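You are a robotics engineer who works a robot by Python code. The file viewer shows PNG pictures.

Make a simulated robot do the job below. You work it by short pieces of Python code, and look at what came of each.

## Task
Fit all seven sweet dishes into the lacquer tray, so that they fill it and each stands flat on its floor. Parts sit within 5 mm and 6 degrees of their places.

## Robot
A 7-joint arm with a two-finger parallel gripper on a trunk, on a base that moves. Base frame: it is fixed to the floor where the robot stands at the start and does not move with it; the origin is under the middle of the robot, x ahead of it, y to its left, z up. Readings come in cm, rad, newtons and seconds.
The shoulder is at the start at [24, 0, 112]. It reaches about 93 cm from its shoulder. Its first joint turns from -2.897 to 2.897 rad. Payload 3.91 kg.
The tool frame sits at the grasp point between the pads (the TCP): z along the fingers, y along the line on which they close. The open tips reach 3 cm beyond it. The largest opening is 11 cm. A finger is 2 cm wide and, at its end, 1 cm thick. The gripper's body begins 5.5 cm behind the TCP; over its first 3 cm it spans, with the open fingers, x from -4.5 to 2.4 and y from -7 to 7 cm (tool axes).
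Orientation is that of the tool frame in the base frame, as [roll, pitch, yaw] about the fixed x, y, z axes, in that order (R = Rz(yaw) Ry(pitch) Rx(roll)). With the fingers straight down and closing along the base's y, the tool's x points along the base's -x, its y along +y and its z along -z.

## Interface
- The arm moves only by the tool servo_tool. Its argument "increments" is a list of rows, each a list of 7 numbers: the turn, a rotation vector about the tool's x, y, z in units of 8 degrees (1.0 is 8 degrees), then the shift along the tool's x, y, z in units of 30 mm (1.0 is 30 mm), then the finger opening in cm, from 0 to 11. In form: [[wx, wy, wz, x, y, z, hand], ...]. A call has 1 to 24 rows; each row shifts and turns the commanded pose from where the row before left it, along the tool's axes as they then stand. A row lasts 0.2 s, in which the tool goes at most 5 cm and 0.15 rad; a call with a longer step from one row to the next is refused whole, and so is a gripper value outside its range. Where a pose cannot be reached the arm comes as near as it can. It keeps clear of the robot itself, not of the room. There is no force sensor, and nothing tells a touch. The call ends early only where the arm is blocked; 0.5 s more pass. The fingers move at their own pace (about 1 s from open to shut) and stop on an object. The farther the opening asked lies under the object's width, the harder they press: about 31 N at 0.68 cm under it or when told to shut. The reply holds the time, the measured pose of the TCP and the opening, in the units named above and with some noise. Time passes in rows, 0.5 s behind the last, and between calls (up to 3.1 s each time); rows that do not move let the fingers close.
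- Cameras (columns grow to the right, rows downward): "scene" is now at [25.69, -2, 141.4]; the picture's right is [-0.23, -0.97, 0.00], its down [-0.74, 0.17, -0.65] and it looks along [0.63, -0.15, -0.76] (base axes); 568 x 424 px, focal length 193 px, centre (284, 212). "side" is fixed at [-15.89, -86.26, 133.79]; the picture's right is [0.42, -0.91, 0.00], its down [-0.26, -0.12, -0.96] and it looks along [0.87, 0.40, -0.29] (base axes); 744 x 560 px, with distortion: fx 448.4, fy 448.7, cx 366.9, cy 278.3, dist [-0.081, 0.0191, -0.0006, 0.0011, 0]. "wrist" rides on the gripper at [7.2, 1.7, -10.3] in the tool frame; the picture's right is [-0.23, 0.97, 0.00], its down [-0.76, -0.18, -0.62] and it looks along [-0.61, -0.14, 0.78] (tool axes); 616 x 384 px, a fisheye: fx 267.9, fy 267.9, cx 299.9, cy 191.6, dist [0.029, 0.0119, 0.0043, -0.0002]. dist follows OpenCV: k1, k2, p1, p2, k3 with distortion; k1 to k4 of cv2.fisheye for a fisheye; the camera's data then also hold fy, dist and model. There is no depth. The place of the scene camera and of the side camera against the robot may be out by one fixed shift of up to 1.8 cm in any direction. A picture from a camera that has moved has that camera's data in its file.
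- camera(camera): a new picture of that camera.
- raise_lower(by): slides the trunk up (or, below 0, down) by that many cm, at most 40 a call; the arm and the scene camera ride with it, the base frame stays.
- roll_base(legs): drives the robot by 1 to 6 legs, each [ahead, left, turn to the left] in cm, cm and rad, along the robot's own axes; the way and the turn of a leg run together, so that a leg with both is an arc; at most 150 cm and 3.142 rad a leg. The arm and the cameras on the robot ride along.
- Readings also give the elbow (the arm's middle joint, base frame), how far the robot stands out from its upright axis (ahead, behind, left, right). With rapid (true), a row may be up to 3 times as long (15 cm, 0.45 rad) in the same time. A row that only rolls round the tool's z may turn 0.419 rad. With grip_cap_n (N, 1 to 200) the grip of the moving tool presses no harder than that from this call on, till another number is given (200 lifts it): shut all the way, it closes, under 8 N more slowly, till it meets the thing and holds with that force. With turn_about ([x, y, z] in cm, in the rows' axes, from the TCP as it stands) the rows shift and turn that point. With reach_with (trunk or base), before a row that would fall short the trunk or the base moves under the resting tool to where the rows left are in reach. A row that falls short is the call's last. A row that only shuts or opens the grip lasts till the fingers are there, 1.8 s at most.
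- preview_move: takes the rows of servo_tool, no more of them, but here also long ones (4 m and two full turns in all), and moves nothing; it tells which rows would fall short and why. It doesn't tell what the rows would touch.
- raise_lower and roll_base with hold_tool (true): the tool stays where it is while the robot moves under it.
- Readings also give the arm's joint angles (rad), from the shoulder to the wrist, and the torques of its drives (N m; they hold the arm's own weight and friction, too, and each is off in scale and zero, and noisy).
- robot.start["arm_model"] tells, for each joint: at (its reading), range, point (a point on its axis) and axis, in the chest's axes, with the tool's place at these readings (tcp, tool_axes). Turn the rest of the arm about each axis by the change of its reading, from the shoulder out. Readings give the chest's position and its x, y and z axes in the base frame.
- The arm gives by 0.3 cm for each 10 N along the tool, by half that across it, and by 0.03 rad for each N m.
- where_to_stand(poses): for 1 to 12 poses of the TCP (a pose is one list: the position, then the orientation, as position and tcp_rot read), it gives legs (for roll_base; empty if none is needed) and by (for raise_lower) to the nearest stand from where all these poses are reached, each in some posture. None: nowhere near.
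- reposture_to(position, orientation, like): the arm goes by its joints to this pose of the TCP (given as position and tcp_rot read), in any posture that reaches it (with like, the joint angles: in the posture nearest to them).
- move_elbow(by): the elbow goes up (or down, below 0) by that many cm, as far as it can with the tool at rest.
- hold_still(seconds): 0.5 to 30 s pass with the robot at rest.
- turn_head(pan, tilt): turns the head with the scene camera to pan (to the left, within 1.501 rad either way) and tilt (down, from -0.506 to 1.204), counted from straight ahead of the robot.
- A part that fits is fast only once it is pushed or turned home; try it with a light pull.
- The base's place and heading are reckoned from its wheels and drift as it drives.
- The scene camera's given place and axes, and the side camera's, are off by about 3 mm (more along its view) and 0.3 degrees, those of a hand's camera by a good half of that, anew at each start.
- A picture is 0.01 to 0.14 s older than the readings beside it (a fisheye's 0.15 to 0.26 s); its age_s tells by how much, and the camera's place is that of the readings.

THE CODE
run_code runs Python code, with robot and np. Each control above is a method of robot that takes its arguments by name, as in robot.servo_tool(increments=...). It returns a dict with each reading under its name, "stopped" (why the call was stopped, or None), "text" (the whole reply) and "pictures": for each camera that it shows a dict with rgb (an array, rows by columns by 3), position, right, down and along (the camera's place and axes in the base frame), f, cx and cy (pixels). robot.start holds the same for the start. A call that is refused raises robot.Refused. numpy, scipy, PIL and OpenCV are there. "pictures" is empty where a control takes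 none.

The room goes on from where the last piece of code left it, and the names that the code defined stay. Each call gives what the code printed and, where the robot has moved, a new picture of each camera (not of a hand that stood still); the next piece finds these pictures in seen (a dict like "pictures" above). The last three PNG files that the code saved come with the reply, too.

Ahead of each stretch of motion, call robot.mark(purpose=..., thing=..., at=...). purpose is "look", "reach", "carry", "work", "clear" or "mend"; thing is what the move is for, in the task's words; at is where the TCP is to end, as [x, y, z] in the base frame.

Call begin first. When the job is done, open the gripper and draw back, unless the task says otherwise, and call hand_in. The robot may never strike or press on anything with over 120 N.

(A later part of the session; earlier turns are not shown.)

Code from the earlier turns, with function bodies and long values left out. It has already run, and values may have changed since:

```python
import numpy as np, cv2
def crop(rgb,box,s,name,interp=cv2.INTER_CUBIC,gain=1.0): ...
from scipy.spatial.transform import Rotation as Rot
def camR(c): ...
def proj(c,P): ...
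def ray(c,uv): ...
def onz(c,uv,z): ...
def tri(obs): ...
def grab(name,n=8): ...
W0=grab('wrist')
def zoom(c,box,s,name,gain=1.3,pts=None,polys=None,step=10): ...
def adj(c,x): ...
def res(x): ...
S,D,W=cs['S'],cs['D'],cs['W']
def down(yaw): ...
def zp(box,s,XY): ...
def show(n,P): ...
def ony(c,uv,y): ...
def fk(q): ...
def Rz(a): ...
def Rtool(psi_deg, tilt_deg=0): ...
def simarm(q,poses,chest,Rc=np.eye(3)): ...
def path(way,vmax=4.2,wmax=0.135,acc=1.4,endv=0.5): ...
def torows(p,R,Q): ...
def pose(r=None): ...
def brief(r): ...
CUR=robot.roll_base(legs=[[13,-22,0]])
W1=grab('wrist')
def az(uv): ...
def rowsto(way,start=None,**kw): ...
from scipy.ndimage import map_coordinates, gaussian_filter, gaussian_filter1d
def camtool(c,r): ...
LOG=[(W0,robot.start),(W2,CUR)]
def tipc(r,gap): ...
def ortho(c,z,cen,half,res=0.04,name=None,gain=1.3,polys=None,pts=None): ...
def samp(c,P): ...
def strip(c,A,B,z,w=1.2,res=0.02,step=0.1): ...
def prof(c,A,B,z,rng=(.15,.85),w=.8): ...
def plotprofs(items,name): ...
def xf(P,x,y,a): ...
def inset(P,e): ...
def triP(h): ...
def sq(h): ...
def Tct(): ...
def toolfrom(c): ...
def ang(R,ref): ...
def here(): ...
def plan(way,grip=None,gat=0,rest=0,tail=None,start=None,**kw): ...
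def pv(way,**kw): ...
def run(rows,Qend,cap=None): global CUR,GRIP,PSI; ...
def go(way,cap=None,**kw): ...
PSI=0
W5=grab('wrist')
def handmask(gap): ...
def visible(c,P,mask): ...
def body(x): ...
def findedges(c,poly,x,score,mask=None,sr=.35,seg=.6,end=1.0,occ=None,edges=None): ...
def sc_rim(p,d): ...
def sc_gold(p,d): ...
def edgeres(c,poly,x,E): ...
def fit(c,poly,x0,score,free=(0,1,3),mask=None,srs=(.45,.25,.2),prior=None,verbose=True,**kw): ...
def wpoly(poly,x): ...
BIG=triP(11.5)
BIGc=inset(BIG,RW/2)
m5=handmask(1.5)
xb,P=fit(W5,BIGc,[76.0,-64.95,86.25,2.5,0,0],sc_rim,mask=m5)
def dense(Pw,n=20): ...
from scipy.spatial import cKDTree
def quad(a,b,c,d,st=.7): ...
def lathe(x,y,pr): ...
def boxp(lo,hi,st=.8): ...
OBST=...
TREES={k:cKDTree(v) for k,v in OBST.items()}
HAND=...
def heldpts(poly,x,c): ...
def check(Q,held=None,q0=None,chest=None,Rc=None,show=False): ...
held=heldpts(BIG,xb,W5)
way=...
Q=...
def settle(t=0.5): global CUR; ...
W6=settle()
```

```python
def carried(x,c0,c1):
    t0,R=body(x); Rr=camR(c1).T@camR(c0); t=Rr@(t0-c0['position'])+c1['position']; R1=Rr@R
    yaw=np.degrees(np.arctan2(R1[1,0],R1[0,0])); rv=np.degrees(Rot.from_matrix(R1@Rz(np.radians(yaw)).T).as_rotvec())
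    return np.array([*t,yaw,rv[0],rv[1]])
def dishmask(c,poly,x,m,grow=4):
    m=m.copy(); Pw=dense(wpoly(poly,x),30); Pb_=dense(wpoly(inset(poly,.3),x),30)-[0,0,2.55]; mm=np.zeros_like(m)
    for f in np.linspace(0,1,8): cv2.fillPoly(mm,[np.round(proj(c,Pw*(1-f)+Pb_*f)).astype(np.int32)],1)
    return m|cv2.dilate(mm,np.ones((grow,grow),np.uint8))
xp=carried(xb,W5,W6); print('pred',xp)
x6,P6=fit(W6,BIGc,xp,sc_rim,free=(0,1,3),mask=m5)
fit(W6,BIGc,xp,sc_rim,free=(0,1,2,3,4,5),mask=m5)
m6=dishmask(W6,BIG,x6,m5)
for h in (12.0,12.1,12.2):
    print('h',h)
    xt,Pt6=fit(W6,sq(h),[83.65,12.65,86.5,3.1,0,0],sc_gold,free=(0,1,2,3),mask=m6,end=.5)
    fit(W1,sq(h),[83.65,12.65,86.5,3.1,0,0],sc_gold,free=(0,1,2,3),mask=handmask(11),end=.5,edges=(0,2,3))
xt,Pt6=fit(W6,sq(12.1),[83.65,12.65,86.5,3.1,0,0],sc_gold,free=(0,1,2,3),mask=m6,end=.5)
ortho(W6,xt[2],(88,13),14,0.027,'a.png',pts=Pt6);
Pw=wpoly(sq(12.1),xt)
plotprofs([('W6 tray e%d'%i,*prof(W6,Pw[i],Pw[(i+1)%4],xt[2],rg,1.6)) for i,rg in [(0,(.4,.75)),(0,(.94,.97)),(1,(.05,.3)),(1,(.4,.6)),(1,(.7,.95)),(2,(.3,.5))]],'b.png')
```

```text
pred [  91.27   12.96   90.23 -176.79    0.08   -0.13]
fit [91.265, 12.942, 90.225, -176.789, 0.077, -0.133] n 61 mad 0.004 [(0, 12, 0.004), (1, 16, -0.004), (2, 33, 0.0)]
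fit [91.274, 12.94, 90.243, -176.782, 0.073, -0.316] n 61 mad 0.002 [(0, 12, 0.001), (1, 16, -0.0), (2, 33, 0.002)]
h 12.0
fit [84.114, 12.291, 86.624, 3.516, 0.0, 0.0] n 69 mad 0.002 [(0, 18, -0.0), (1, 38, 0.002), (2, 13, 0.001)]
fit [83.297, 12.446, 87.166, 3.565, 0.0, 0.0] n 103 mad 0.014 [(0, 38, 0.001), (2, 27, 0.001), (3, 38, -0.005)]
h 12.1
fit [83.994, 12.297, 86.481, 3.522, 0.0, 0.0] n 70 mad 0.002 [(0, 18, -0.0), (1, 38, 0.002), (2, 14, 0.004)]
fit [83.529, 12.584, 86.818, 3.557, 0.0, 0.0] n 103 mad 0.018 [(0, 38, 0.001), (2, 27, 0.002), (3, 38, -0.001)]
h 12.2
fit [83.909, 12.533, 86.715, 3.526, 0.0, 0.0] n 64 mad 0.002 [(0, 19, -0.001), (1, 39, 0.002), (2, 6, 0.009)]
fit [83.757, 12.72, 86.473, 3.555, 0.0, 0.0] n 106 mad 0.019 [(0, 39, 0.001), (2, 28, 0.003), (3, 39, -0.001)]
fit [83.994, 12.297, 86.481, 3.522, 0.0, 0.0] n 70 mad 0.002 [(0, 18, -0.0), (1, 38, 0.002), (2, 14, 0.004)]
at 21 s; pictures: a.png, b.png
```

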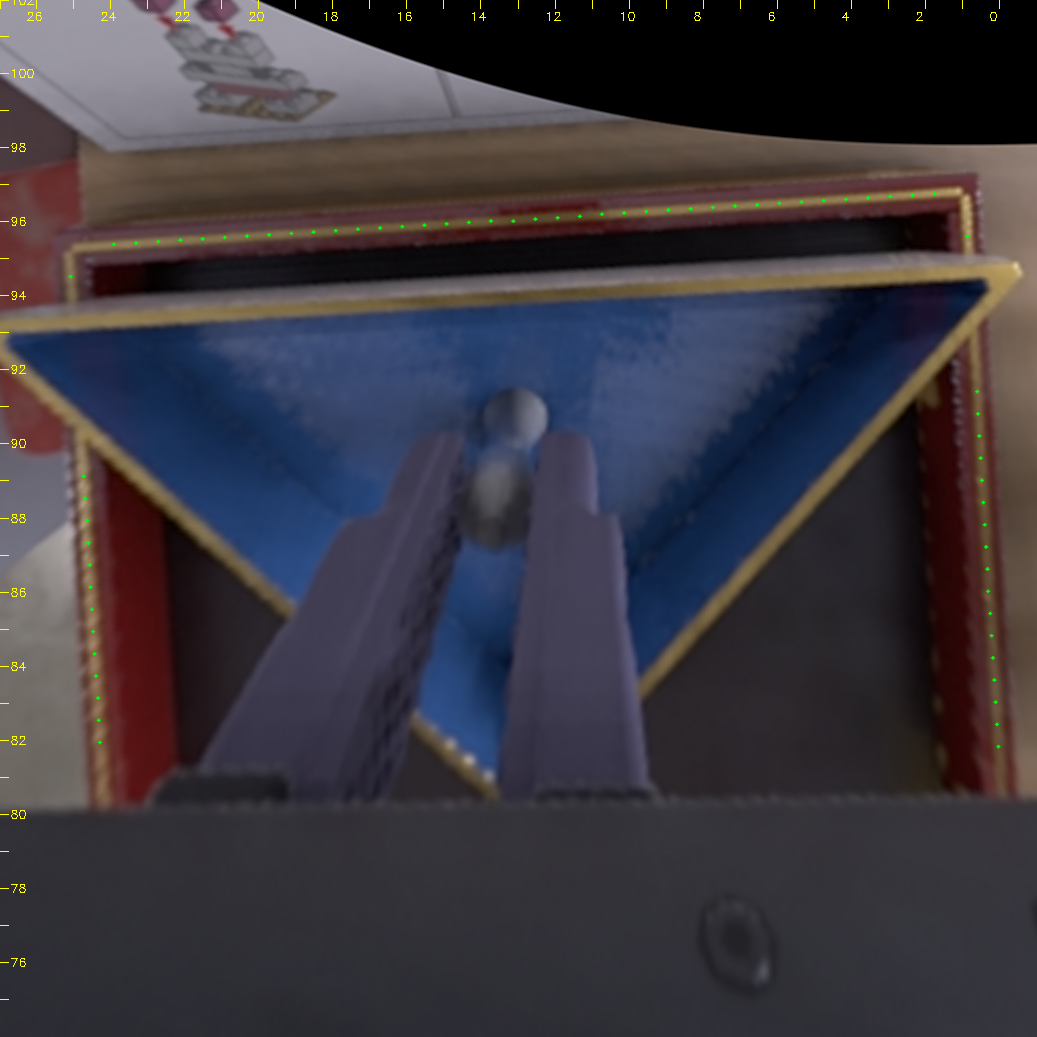

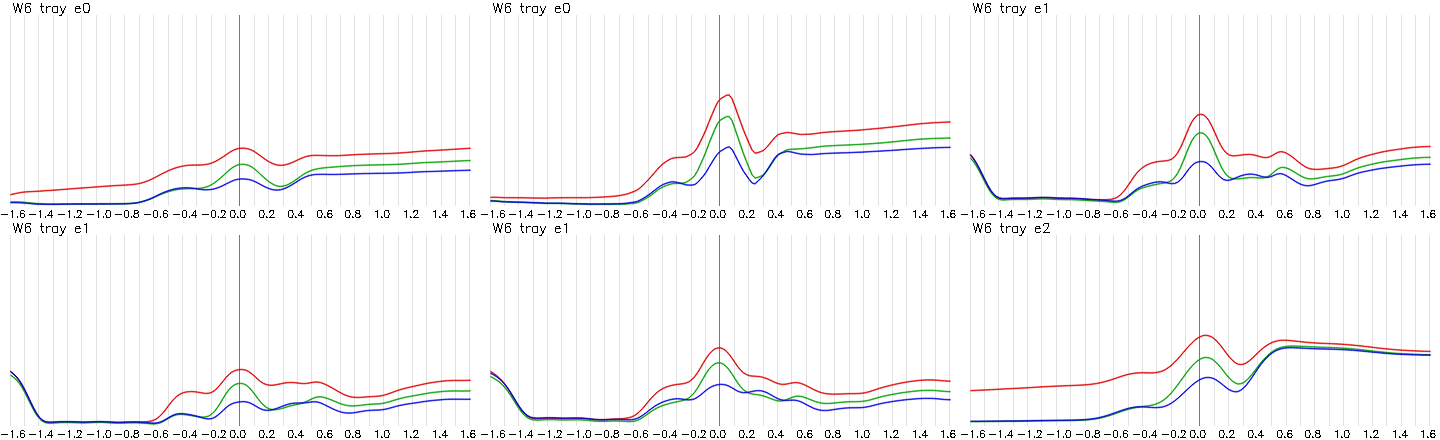

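```python
HT=12.23
xt,Pt6=fit(W6,sq(HT),[83.84,12.3,86.3,3.52,0,0],sc_gold,free=(0,1,2,3),mask=m6,end=.5,srs=(.25,.2))
def target(xt,u,v,ang_,z): 
    q=xf([[u,v]],xt[0],xt[1],xt[3])[0]; return np.array([q[0],q[1],z,xt[3]+ang_,0,0])
def toolfor(c,xnow,xgoal,level=0.0):
    p,R=toolfrom(c); t0,R0=body(xnow); t1,R1=body(xgoal)
    dyaw=(xgoal[3]-xnow[3]+180)%360-180
    psi,tilt=ang(R,PSI); Rn=Rtool(psi+dyaw,TILT); dR=Rn@R.T
    return (*(t1-dR@(t0-p)),psi+dyaw,TILT)
TILT=0
goal=target(xt,7.83,0,180,86.52); T=toolfor(W6,x6,goal); print(goal,T)
robot.mark(purpose="carry",thing="front large blue sweet dish",at=[float(a) for a in T[:3]])
Q=go([(T[0],T[1],92.7,T[3],0),T],vmax=1.0,acc=.6,endv=.25); print(len(Q))
W7=settle()
xp=carried(x6,W6,W7); x7,P7=fit(W7,BIGc,xp,sc_rim,free=(0,1,2,3,4,5),mask=m5); print('pred',xp)
m7=dishmask(W7,BIG,x7,m5,1)
xt7,Pt7=fit(W7,sq(HT),xt,sc_gold,free=(0,1,2,3),mask=m5,end=.5,srs=(.25,.2))
def rel(x,xt): 
    q=xf([np.array(x[:2])-xt[:2]],0,0,-xt[3])[0]; return np.array([q[0],q[1],x[2]-xt[2],(x[3]-xt[3]+180)%360-180])
print('rel',rel(x7,xt7))
ortho(W7,86.4,(89,13),14,0.027,'a.png',pts=np.r_[Pt7,P7]);
```

```text
fit [83.837, 12.306, 86.296, 3.518, 0.0, 0.0] n 72 mad 0.001 [(0, 19, -0.001), (1, 39, 0.001), (2, 14, 0.001)]
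[ 91.65  12.79  86.52 183.52   0.     0.  ] (np.float64(91.6272104848185), np.float64(12.860642355329821), np.float64(89.97885105184005), np.float64(181.11388263009556), 0)
{'stopped': None, 'time_s': 22.6, 'position': [91.72, 13.01, 90.44], 'tcp_rot': [3.138, -0.005, 0.021], 'finger_gap': 1.47, 'joint angles': [-1.112, 1.566, 1.724, 1.093, 1.503, 1.429, -0.003], 'elbow': [56.19, 8.92, 115.26], 'chest position': [26.73, -21.74, 116.47], 'robot x, y, heading': [12.38, -21.56, -0.004]}
tool [91.65 13.03 90.46] err [0.02 0.17 0.48] [-0.09 -0.18  0.03] torq [0.39, 18.2, -5.21, -1.0, 0.18, -0.14, 0.13]
5
settled 23.1 [91.66 13.03 90.46] [181.15   0.19] 1.47
fit [91.698, 12.972, 87.037, -176.463, -0.039, -0.221] n 61 mad 0.001 [(0, 12, -0.0), (1, 16, -0.001), (2, 33, -0.001)]
pred [  91.68   12.96   87.   -176.46    0.11   -0.1 ]
fit [84.072, 13.801, 88.173, 3.426, 0.0, 0.0] n 52 mad 0.004 [(0, 16, -0.003), (1, 35, 0.0), (2, 1, -0.0)]
rel [   7.56   -1.28   -1.14 -179.89]
at 23 s; pictures: scene, wrist, side, a.png
```

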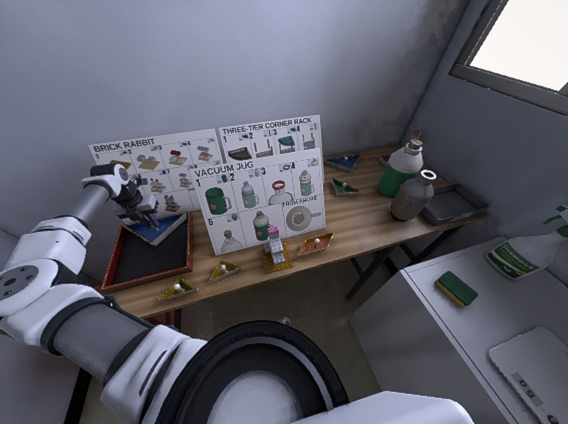

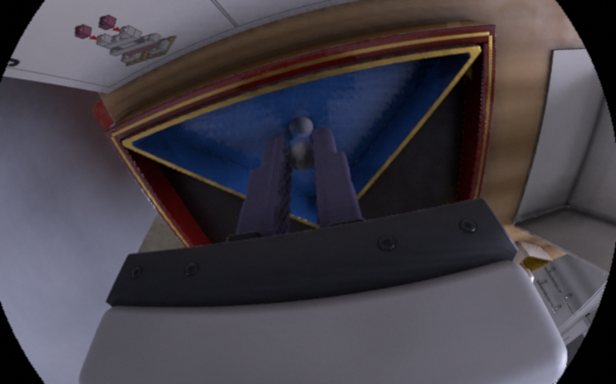

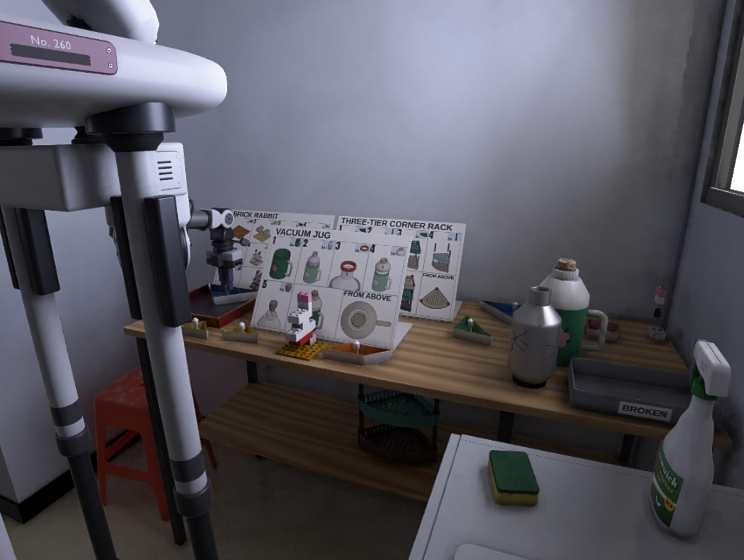

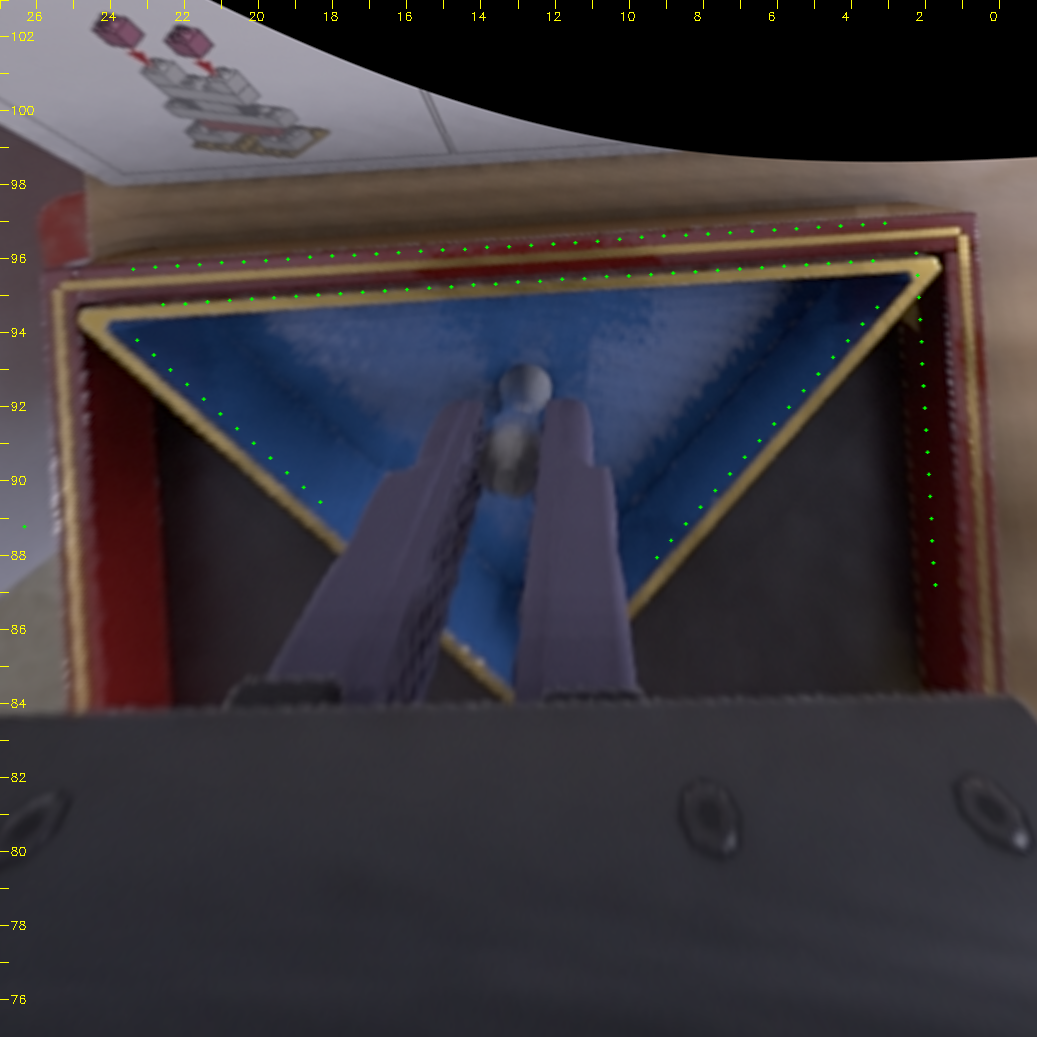

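```python
for h in (11.8,11.9,12.0,12.1,12.2):
    print('h',h)
    z6=86.48+(12.1-h)*1.43
    fit(W6,sq(h),[83.99+(12.1-h)*1.2,12.3,z6,3.52,0,0],sc_gold,free=(0,1,2,3),mask=m6,end=.5,srs=(.25,.2))
    a,Pt7=fit(W7,sq(h),[83.99+(12.1-h)*1.2,12.45,z6+.15,3.52,0,0],sc_gold,free=(0,1,2,3),mask=m5,end=2,srs=(.3,.2))
xt7,Pt7=fit(W7,sq(12.0),[84.1,12.45,86.8,3.52,0,0],sc_gold,free=(0,1,2,3),mask=m5,end=2,srs=(.3,.2))
Pw=wpoly(sq(12.0),xt7)
plotprofs([('W7 tray e%d'%i,*prof(W7,Pw[i],Pw[(i+1)%4],xt7[2],rg,2.6)) for i,rg in [(0,(.55,.75)),(2,(.25,.45))]]+[('W7 tray e%d'%i,*prof(W7,Pw[i],Pw[(i+1)%4],xt7[2],rg,1.4)) for i,rg in [(1,(.05,.3)),(1,(.4,.6)),(1,(.7,.95))]],'a.png')
D7=grab('side'); zoom(D7,(180,265,275,335),14,'b.png',gain=1.6)
zoom(W7,(400,10,510,110),10,'c.png',gain=1.6)
```

```text
h 11.8
fit [84.351, 12.277, 86.908, 3.514, 0.0, 0.0] n 69 mad 0.002 [(0, 18, 0.001), (1, 37, 0.001), (2, 14, -0.002)]
fit [84.334, 12.464, 86.91, 3.389, 0.0, 0.0] n 60 mad 0.005 [(0, 15, -0.005), (1, 32, 0.003), (2, 13, -0.002)]
h 11.9
fit [84.232, 12.285, 86.767, 3.514, 0.0, 0.0] n 69 mad 0.001 [(0, 18, -0.001), (1, 38, 0.002), (2, 13, 0.001)]
fit [84.209, 12.472, 86.793, 3.411, 0.0, 0.0] n 63 mad 0.003 [(0, 16, -0.002), (1, 33, 0.001), (2, 14, -0.002)]
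h 12.0
fit [84.115, 12.291, 86.624, 3.524, 0.0, 0.0] n 69 mad 0.002 [(0, 18, -0.0), (1, 38, 0.002), (2, 13, -0.0)]
fit [84.087, 12.481, 86.677, 3.402, 0.0, 0.0] n 63 mad 0.002 [(0, 16, 0.001), (1, 33, 0.002), (2, 14, -0.0)]
h 12.1
fit [83.995, 12.298, 86.482, 3.516, 0.0, 0.0] n 70 mad 0.002 [(0, 18, -0.0), (1, 38, 0.002), (2, 14, 0.004)]
fit [83.963, 12.486, 86.56, 3.427, 0.0, 0.0] n 62 mad 0.004 [(0, 15, -0.004), (1, 33, -0.0), (2, 14, -0.0)]
h 12.2
fit [83.874, 12.304, 86.338, 3.512, 0.0, 0.0] n 71 mad 0.002 [(0, 19, -0.002), (1, 39, 0.002), (2, 13, 0.001)]
fit [83.841, 12.495, 86.445, 3.421, 0.0, 0.0] n 64 mad 0.003 [(0, 16, -0.001), (1, 34, 0.002), (2, 14, 0.001)]
fit [84.088, 12.481, 86.677, 3.411, 0.0, 0.0] n 63 mad 0.003 [(0, 16, 0.001), (1, 33, 0.001), (2, 14, -0.002)]
at 23 s; pictures: a.png, b.png, c.png
```

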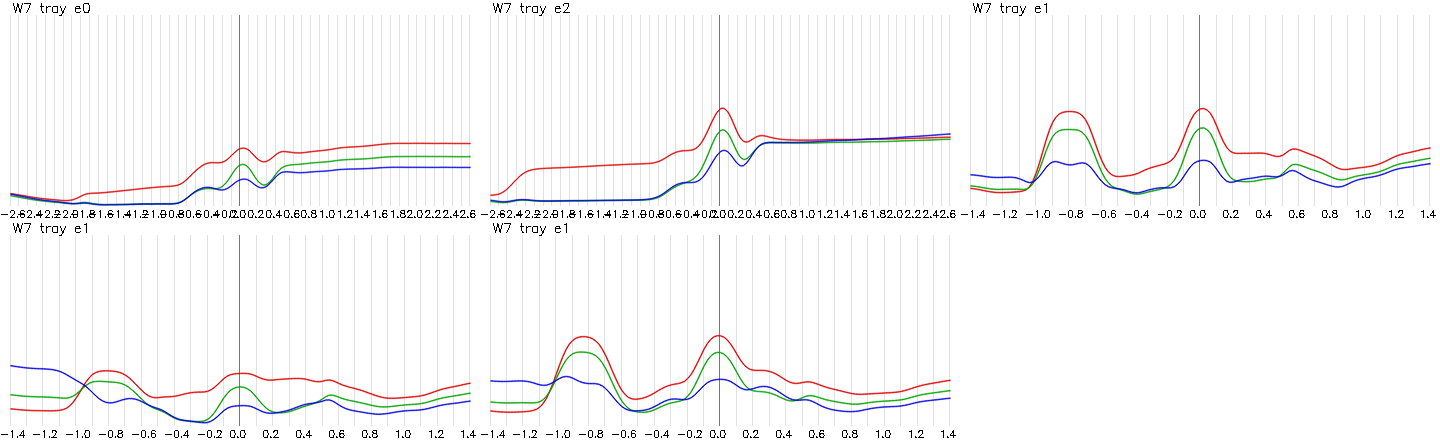

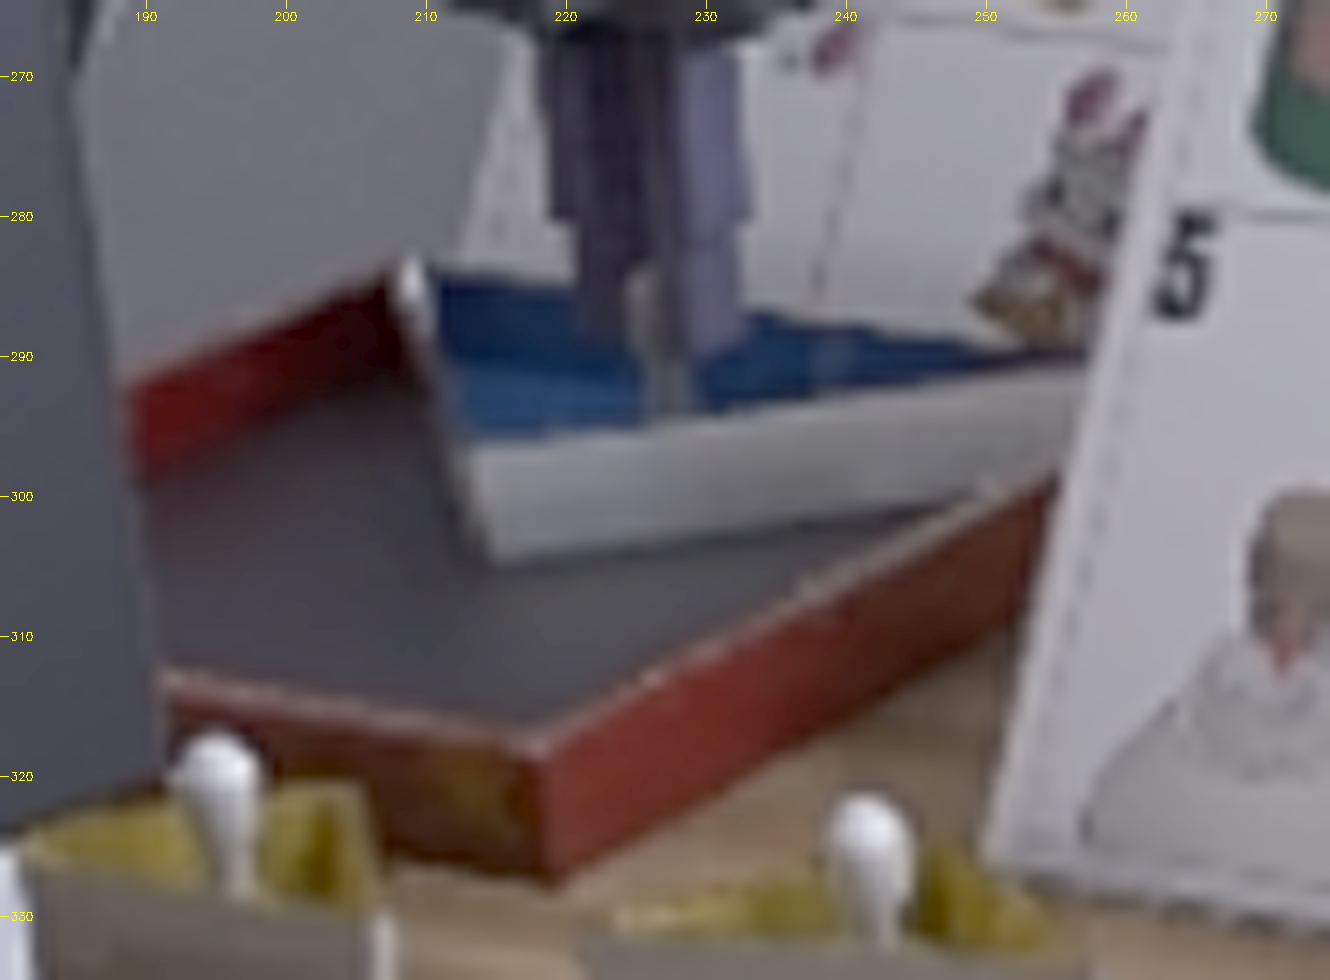

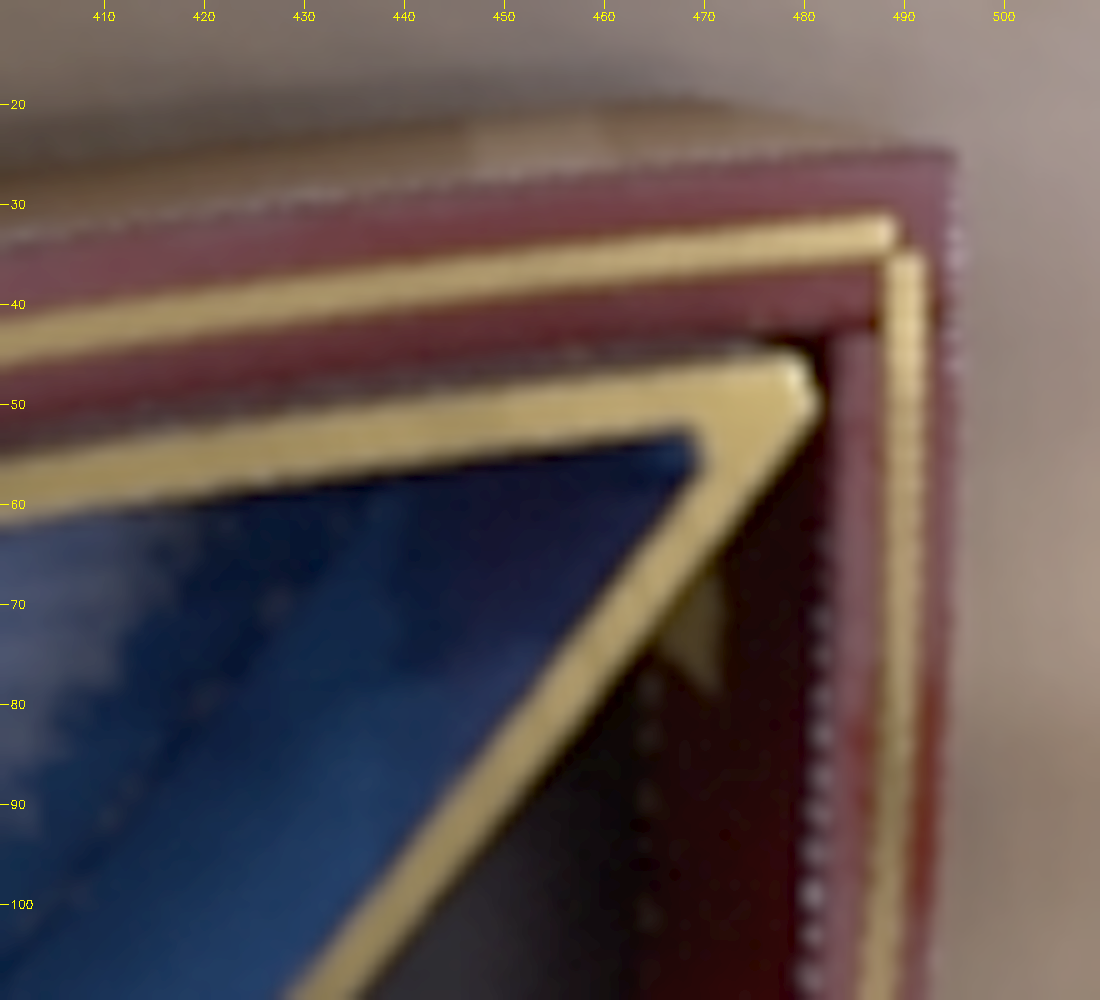

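```python
HT=12.03
xt7,_=fit(W7,sq(HT),[84.05,12.48,86.65,3.42,0,0],sc_gold,free=(0,1,2,3),mask=m5,end=2,srs=(.3,.2))
print('rel',rel(x7,xt7))
REL={'B1':rel(x7,xt7)}
way=[(91.6,13.0,94,181,0),(84,9,99.5,165,0),(72,-3,100.5,125,0),(69.2,-10.8,97.5,105,0),(69.0,-11.7,95,103,0)]
Q=pv(way,vmax=4.6,wmax=.145); check(Q,show=True);
```

```text
fit [84.048, 12.481, 86.641, 3.427, 0.0, 0.0] n 63 mad 0.002 [(0, 16, -0.001), (1, 33, 0.002), (2, 14, -0.0)]
rel [   7.67    0.03    0.4  -179.89]
15 rows; every row is in reach
0 [ 91.65  13.03  91.55 181.13   0.12] [-1.11  1.58  1.72  1.1   1.5   1.44 -0.  ] [ 55.93   8.87 116.28] 0.0
3 [ 86.41  10.43  98.72 170.55   0.  ] [-1.29  1.69  1.64  1.42  1.44  1.52  0.04] [ 50.29  11.49 120.62] 0.0
6 [ 77.68   3.99 100.21 147.11   0.  ] [-1.51  1.73  1.58  1.86  1.42  1.52  0.21] [ 42.8   13.42 122.09] 0.0
9 [ 71.76  -3.47 100.48 123.65   0.  ] [-1.58  1.73  1.53  2.17  1.41  1.52  0.39] [ 39.98  13.75 122.35] 0.0
12 [ 69.2  -10.8   97.5  104.99   0.  ] [-1.51  1.7   1.58  2.35  1.48  1.48  0.47] [ 42.68  13.61 120.96] 0.0
14 [ 69.  -11.7  95.  103.    0. ] [-1.49  1.67  1.64  2.36  1.55  1.45  0.46] [ 43.5   13.59 119.73] 0.0
15 rows, clearances [(('hand', 'card2'), (4.3, 0)), (('hand', 'card1'), (5.1, 6)), (('hand', 'rabbit'), (7.4, 14))]
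end q [-1.49  1.67  1.64  2.36  1.55  1.45  0.46] elbow [ 43.5   13.59 119.73] max e 0.0 q range [-1.58  1.58  1.53  1.1   1.41  1.44 -0.  ] [-1.11  1.73  1.72  2.36  1.55  1.52  0.47]
at 23 s; pictures: scene, wrist, side
```

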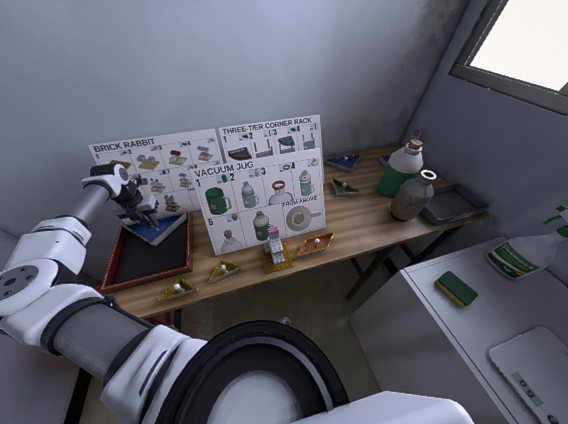

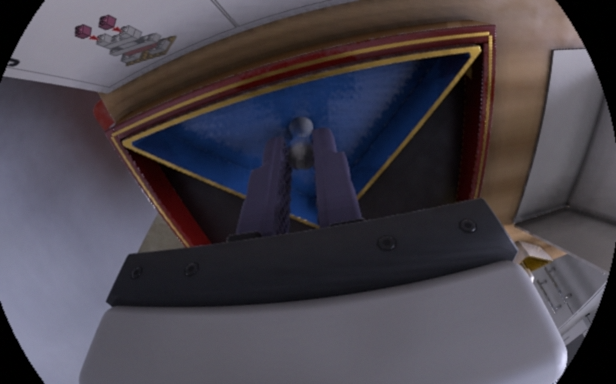

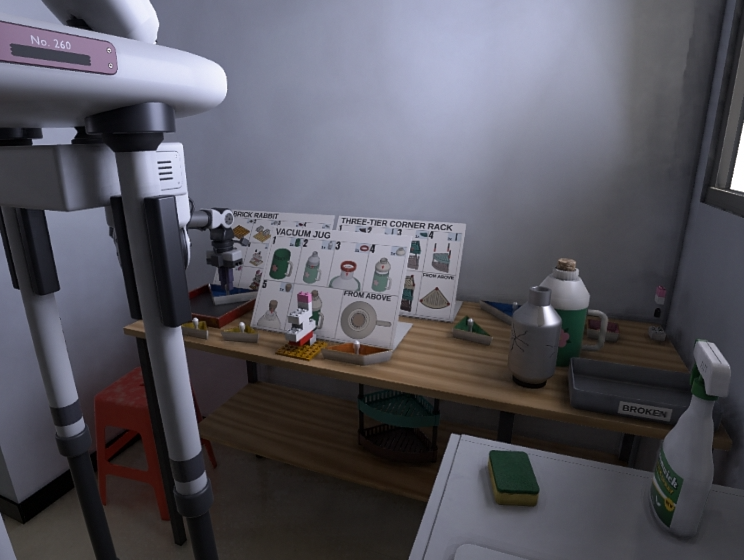

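```python
robot.mark(purpose="clear",thing="front large blue sweet dish",at=[91.66,13.03,90.5])
run([[0,0,0,0,0,0,3.6]],np.array([*T]))
W8=grab('wrist',4)
robot.mark(purpose="reach",thing="right yellow sweet dish",at=[69.0,-11.7,89.7])
way=[(91.6,13.0,94.3,181,0),(84,9,99.5,165,0),(72,-3,100.5,125,0),(69.2,-10.8,97.5,105,0),(69.0,-11.7,94.5,103,0)]
Q=go(way,vmax=4.6,wmax=.145)
W9=settle(); zoom(W9,(100,0,616,260),3,'a.png',step=20)
```

```text
{'stopped': None, 'time_s': 24.0, 'position': [91.72, 12.83, 90.02], 'tcp_rot': [3.138, -0.005, 0.021], 'finger_gap': 3.66, 'joint angles': [-1.114, 1.562, 1.728, 1.094, 1.504, 1.424, -0.003], 'elbow': [55.79, 8.76, 115.39], 'chest position': [26.78, -21.73, 116.44], 'robot x, y, heading': [12.38, -21.57, -0.004]}
tool [91.62 12.81 90.03] err [-0.01 -0.05  0.05] [-0.12 -0.23  0.12] torq [0.15, 21.81, -7.11, -0.87, 0.16, -0.01, 0.06]
{'stopped': None, 'time_s': 27.5, 'position': [68.99, -11.48, 94.4], 'tcp_rot': [-3.141, 0.006, -1.343], 'finger_gap': 3.66, 'joint angles': [-1.485, 1.672, 1.648, 2.367, 1.56, 1.45, 0.461], 'elbow': [43.43, 13.55, 119.36], 'chest position': [26.73, -21.68, 116.01], 'robot x, y, heading': [12.39, -21.57, -0.004]}
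tool [ 68.99 -11.58  94.33] err [-0.01  0.12 -0.17] [ 0.42 -0.03  0.1 ] torq [0.31, 11.59, -6.7, -0.28, 0.15, -0.05, 0.04]
settled 28.0 [ 69.   -11.58  94.36] [103.11  -0.37] 3.66
at 28 s; pictures: scene, wrist, side, a.png
```

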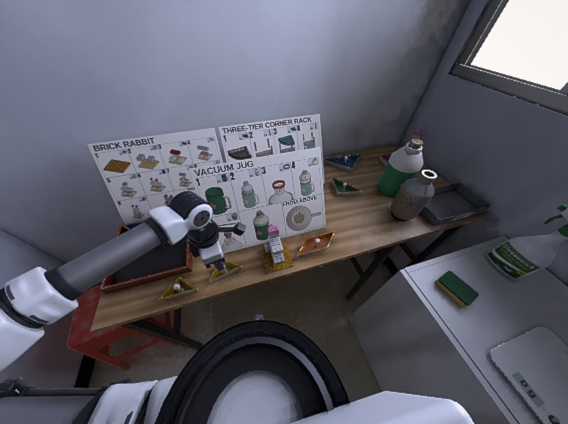

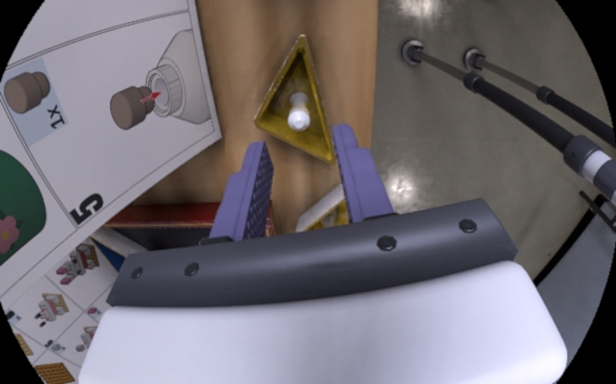

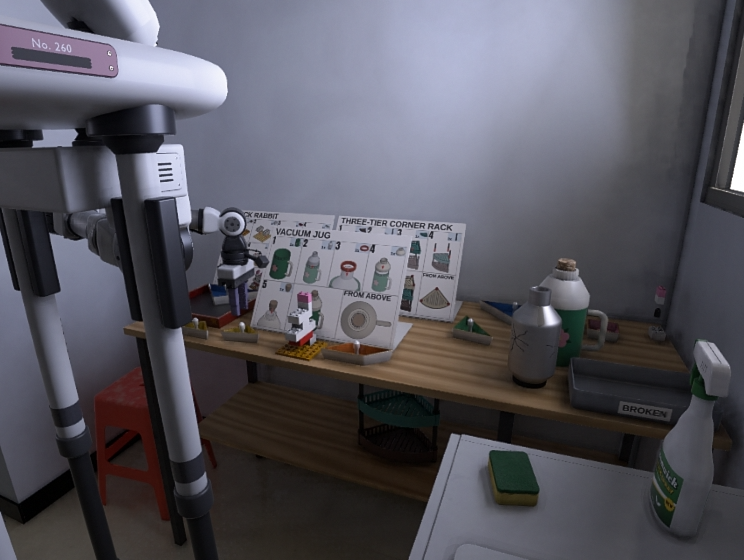

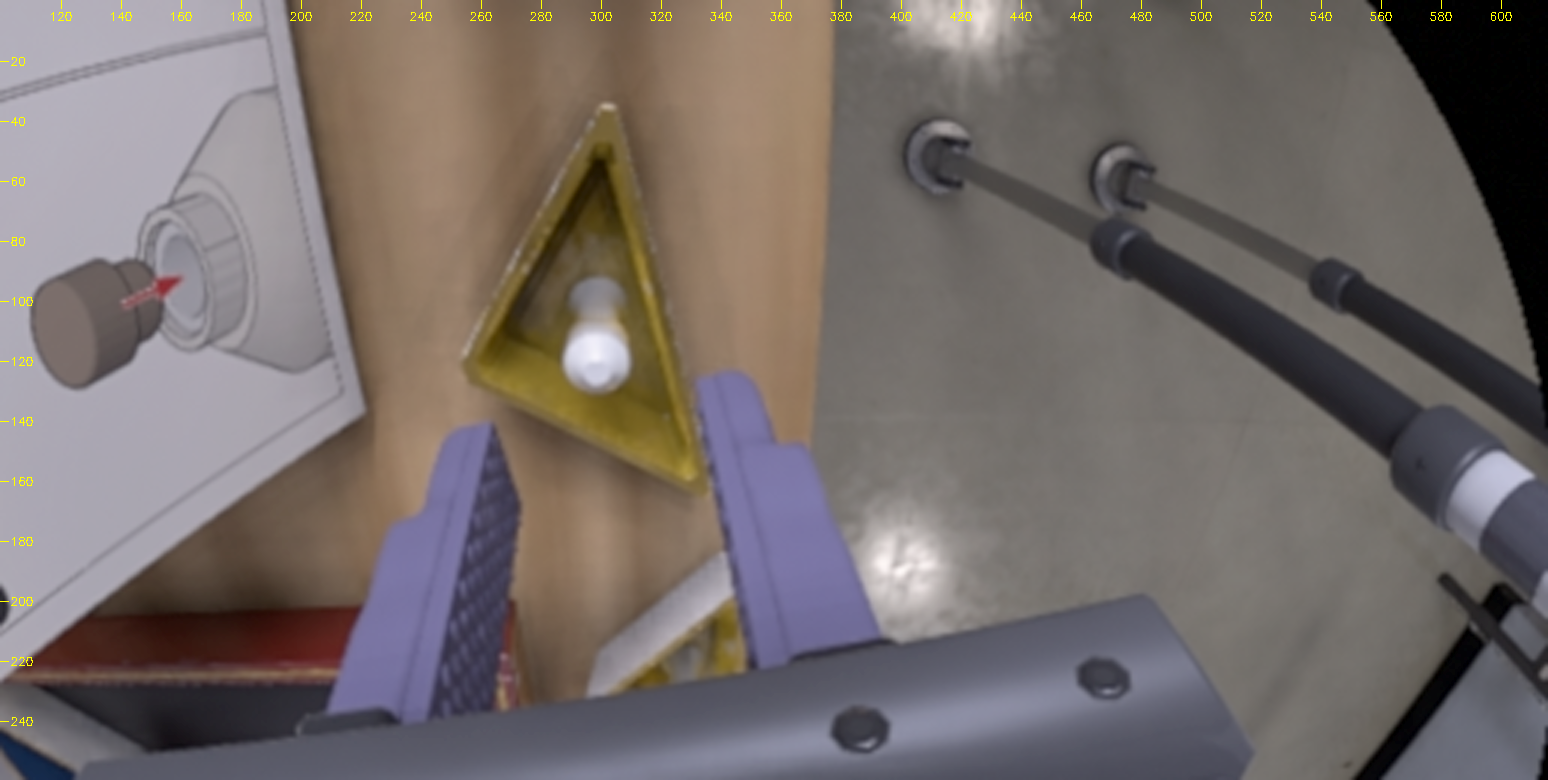

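```python
m8=handmask(3.66)
x8,_=fit(W8,BIGc,x7,sc_rim,free=(0,1,2,3),mask=m8); xt8,_=fit(W8,sq(HT),xt7-[0,.1,0,0,0,0],sc_gold,free=(0,1,2,3),mask=m8,end=2,srs=(.3,.2)); print('B1 rel',rel(x8,xt8))
print('casters',onz(W9,[(412,51),(473,59)],3)[:,:2]-CUR['robot x, y, heading'][:2])
def sc_out(p,d):
    y=gaussian_filter1d(p[:,1]-p[:,2],1.5); return -np.gradient(y)/.02
SM=triP(5.7)
uvk=zp((100,0),3,[(597,357)])[0]; k=onz(W9,[uvk],87.65)[0]; print('knob',k,'foot',onz(W9,zp((100,0),3,[(597,297)]),84.2), tri([(W9,uvk),(D,(241.6,324.3))]),tri([(W9,uvk),(W0,(0,0))])[0][:0])
for z in (86.25,86.45):
  for h in (5.6,5.7):
    xy2,P=fit(W9,triP(h),[k[0],k[1],z,15.6,0,0],sc_out,mask=m8,end=.8,seg=.4)
xy2,P=fit(W9,SM,[k[0],k[1],86.25,15.6,0,0],sc_out,mask=m8,end=.8,seg=.4)
ortho(W9,86.25,k[:2],7,0.016,'a.png',polys=[wpoly(SM,xy2)],pts=P);
Pw=wpoly(SM,xy2); plotprofs([('e%d'%i,*prof(W9,Pw[i],Pw[(i+1)%3],86.25,(.2,.8))) for i in range(3)],'b.png')
```

```text
fit [91.631, 12.746, 87.093, -176.356, -0.039, -0.221] n 57 mad 0.002 [(0, 12, 0.002), (1, 12, -0.0), (2, 33, -0.001)]
fit [83.984, 12.246, 86.687, 3.519, 0.0, 0.0] n 61 mad 0.004 [(0, 15, 0.003), (1, 33, 0.002), (2, 13, -0.0)]
B1 rel [   7.66    0.03    0.41 -179.87]
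casters [[ 14.35  16.11]
 [-13.52  15.24]]
knob [ 69.09 -11.8   87.65] foot [[ 69.11 -12.04  84.2 ]] (array([ 69.06, -11.81,  87.78]), [0.05, 0.05]) []
fit [69.044, -11.698, 86.25, 16.738, 0.0, 0.0] n 31 mad 0.025 [(0, 15, -0.019), (1, 11, -0.022), (2, 5, -0.015)]
fit [68.953, -11.747, 86.25, 15.752, 0.0, 0.0] n 27 mad 0.02 [(0, 16, 0.004), (1, 11, -0.001)]
fit [68.985, -11.814, 86.45, 15.72, 0.0, 0.0] n 28 mad 0.019 [(0, 15, 0.004), (1, 10, -0.003), (2, 3, -0.167)]
fit [68.914, -11.838, 86.45, 15.699, 0.0, 0.0] n 27 mad 0.018 [(0, 16, 0.004), (1, 11, -0.004)]
fit [68.953, -11.747, 86.25, 15.752, 0.0, 0.0] n 27 mad 0.02 [(0, 16, 0.004), (1, 11, -0.001)]
at 28 s; pictures: a.png, b.png
```

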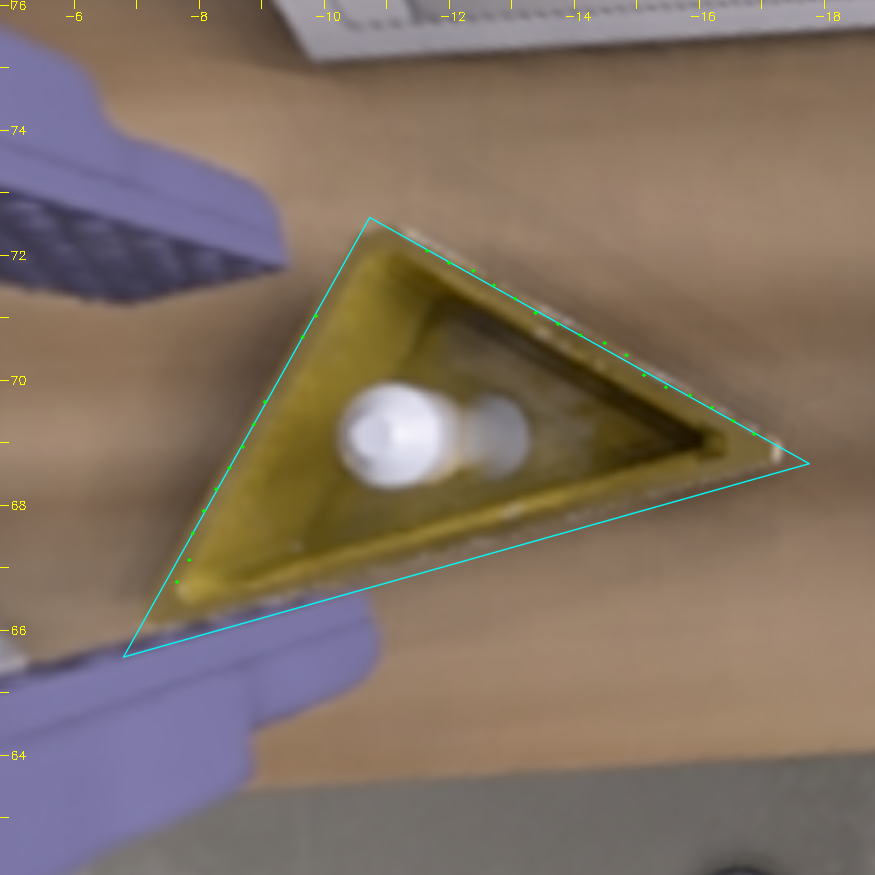

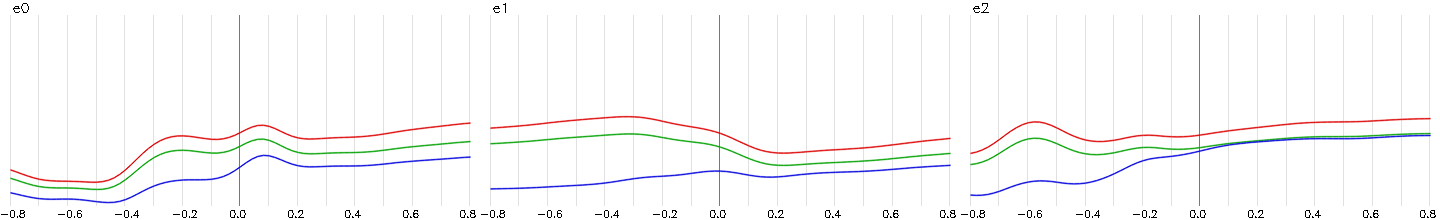

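```python
robot.mark(purpose="reach",thing="right yellow sweet dish",at=[69.07,-11.8,89.85])
Q=go([(69.07,-11.8,92,103,0),(69.07,-11.8,89.85,103,0)],rest=1,tail=0,vmax=2.0)
W10=grab('wrist'); zoom(W10,(200,20,400,240),5,'a.png',step=20)
```

```text
{'stopped': None, 'time_s': 30.5, 'position': [69.01, -11.93, 89.92], 'tcp_rot': [3.138, -0.003, -1.35], 'finger_gap': 1.41, 'joint angles': [-1.468, 1.581, 1.782, 2.344, 1.709, 1.41, 0.459], 'elbow': [44.0, 13.72, 116.42], 'chest position': [26.86, -21.67, 117.06], 'robot x, y, heading': [12.38, -21.56, -0.004]}
tool [ 69.04 -11.93  89.98] err [-0.03 -0.13  0.13] [-0.24  0.19 -0.44] torq [-0.4, 12.02, -6.59, 1.01, 0.21, -0.06, 0.05]
at 31 s; pictures: scene, wrist, side, a.png
```

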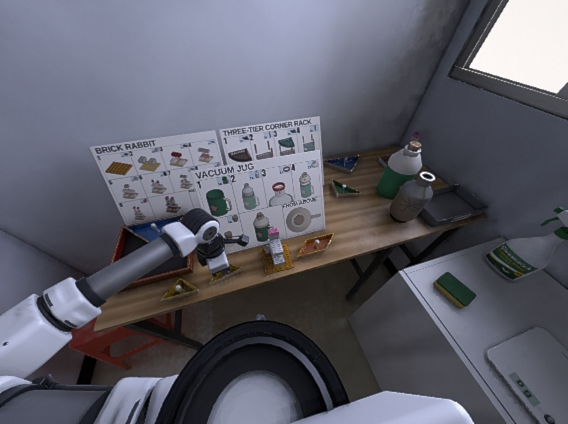

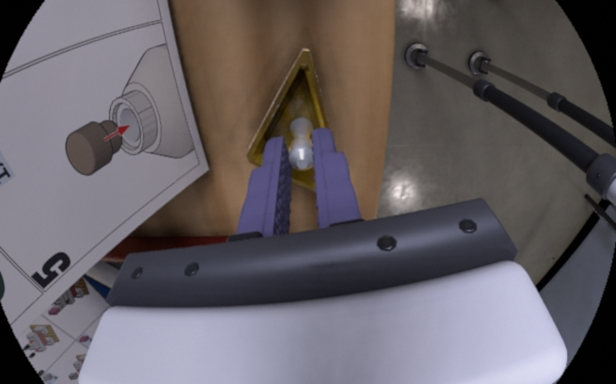

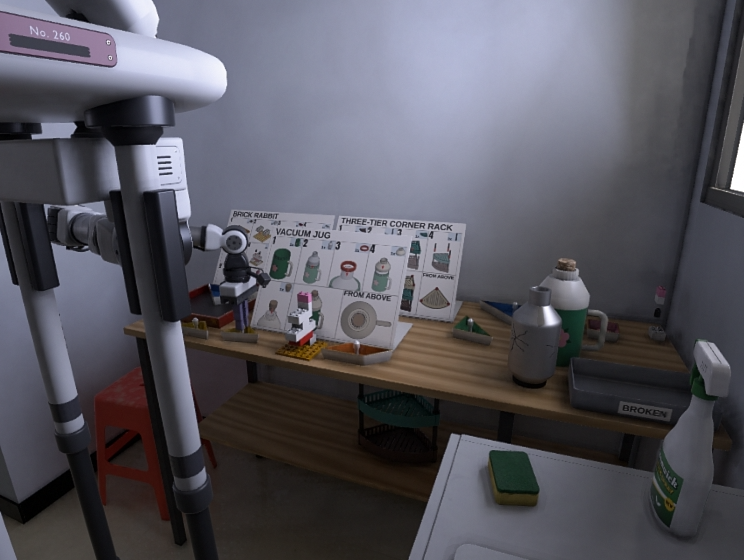

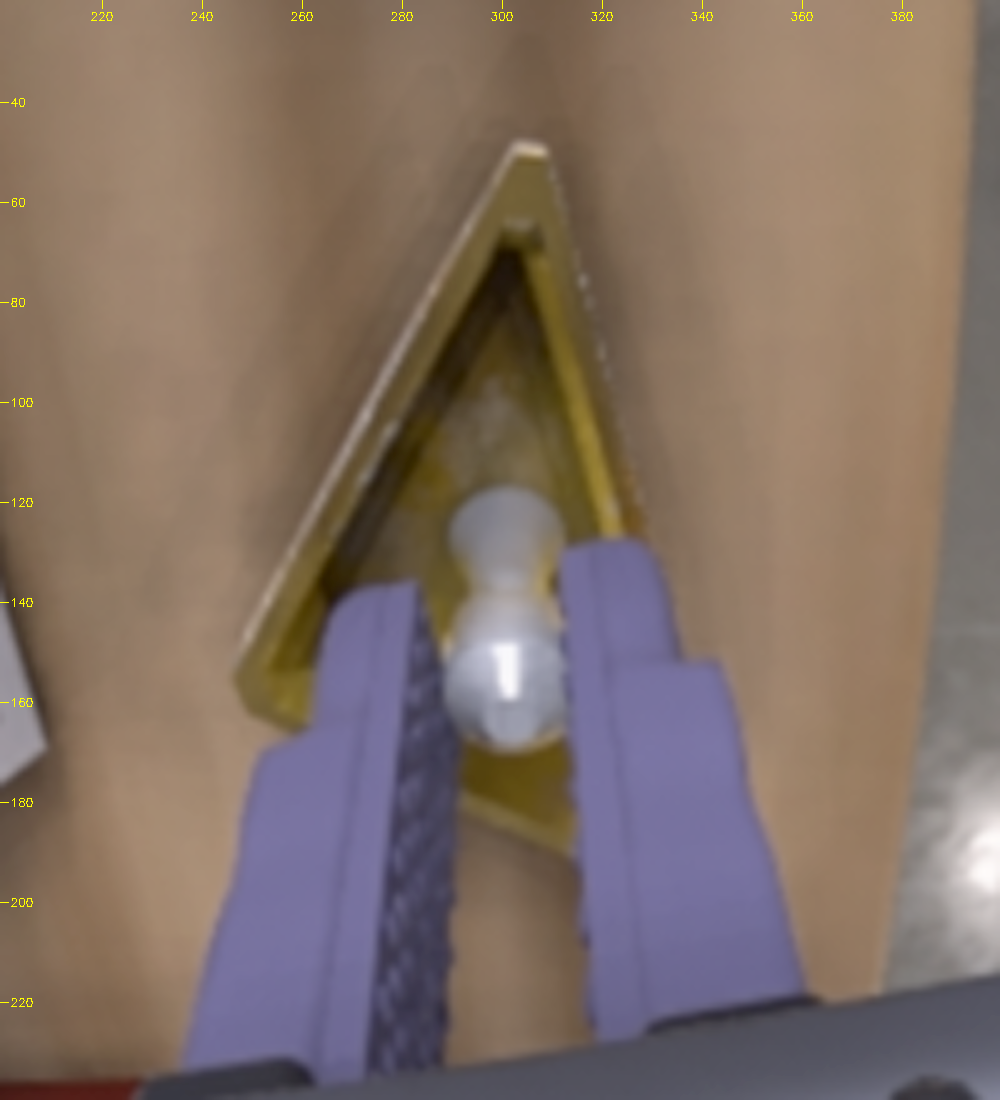

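```python
SM=triP(5.75)
def sc_out2(p,d):
    g=np.gradient(gaussian_filter1d(p,1.5,axis=0),axis=0)/.02
    return np.linalg.norm(g,axis=1)
xy,P=fit(W10,SM,[69.07,-11.8,86.3,15.7,0,0],sc_out,mask=m5,end=.8,seg=.4,srs=(.3,.2))
ortho(W10,86.3,(69,-12),7,0.016,'a.png',polys=[wpoly(SM,[69.07,-11.8,86.3,15.7,0,0])],pts=P);
xy=np.array([69.07,-11.82,86.3,15.7,0,0])
held=heldpts(SM,xy,W10)
goal=target(xt8,5.76,-9.6,90,90.3); T=toolfor(W10,xy,goal); print(T)
way=[(69,-11.6,93,103,0),(71,-4,97.5,125,0),(80,3.5,97.5,162,0),(88.5,3.3,95.5,T[3]-1,0),T]
Q=pv(way,vmax=4.6,wmax=.145); check(Q,held);
```

```text
fit [69.113, -11.232, 86.3, 15.844, 0.0, 0.0] n 18 mad 0.006 [(0, 11, 0.002), (2, 7, 0.002)]
(np.float64(90.43836666601257), np.float64(2.9477391400746003), np.float64(93.9789651684054), np.float64(180.37664573539445), 0)
14 rows; every row is in reach
14 rows, clearances [(('dish', 'card1'), (3.7, 0)), (('hand', 'card1'), (3.7, 13)), (('dish', 'card2'), (4.4, 13)), (('hand', 'rabbit'), (4.7, 0)), (('arm', 'card1'), (6.6, 13)), (('hand', 'card2'), (7.1, 13))]
end q [-1.15  1.61  1.68  1.43  1.51  1.46 -0.29] elbow [ 55.06   9.52 118.1 ] max e 0.0 q range [-1.59  1.6   1.6   1.43  1.49  1.42 -0.29] [-1.15  1.67  1.75  2.36  1.68  1.49  0.46]
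at 31 s; pictures: scene, wrist, side, a.png
```

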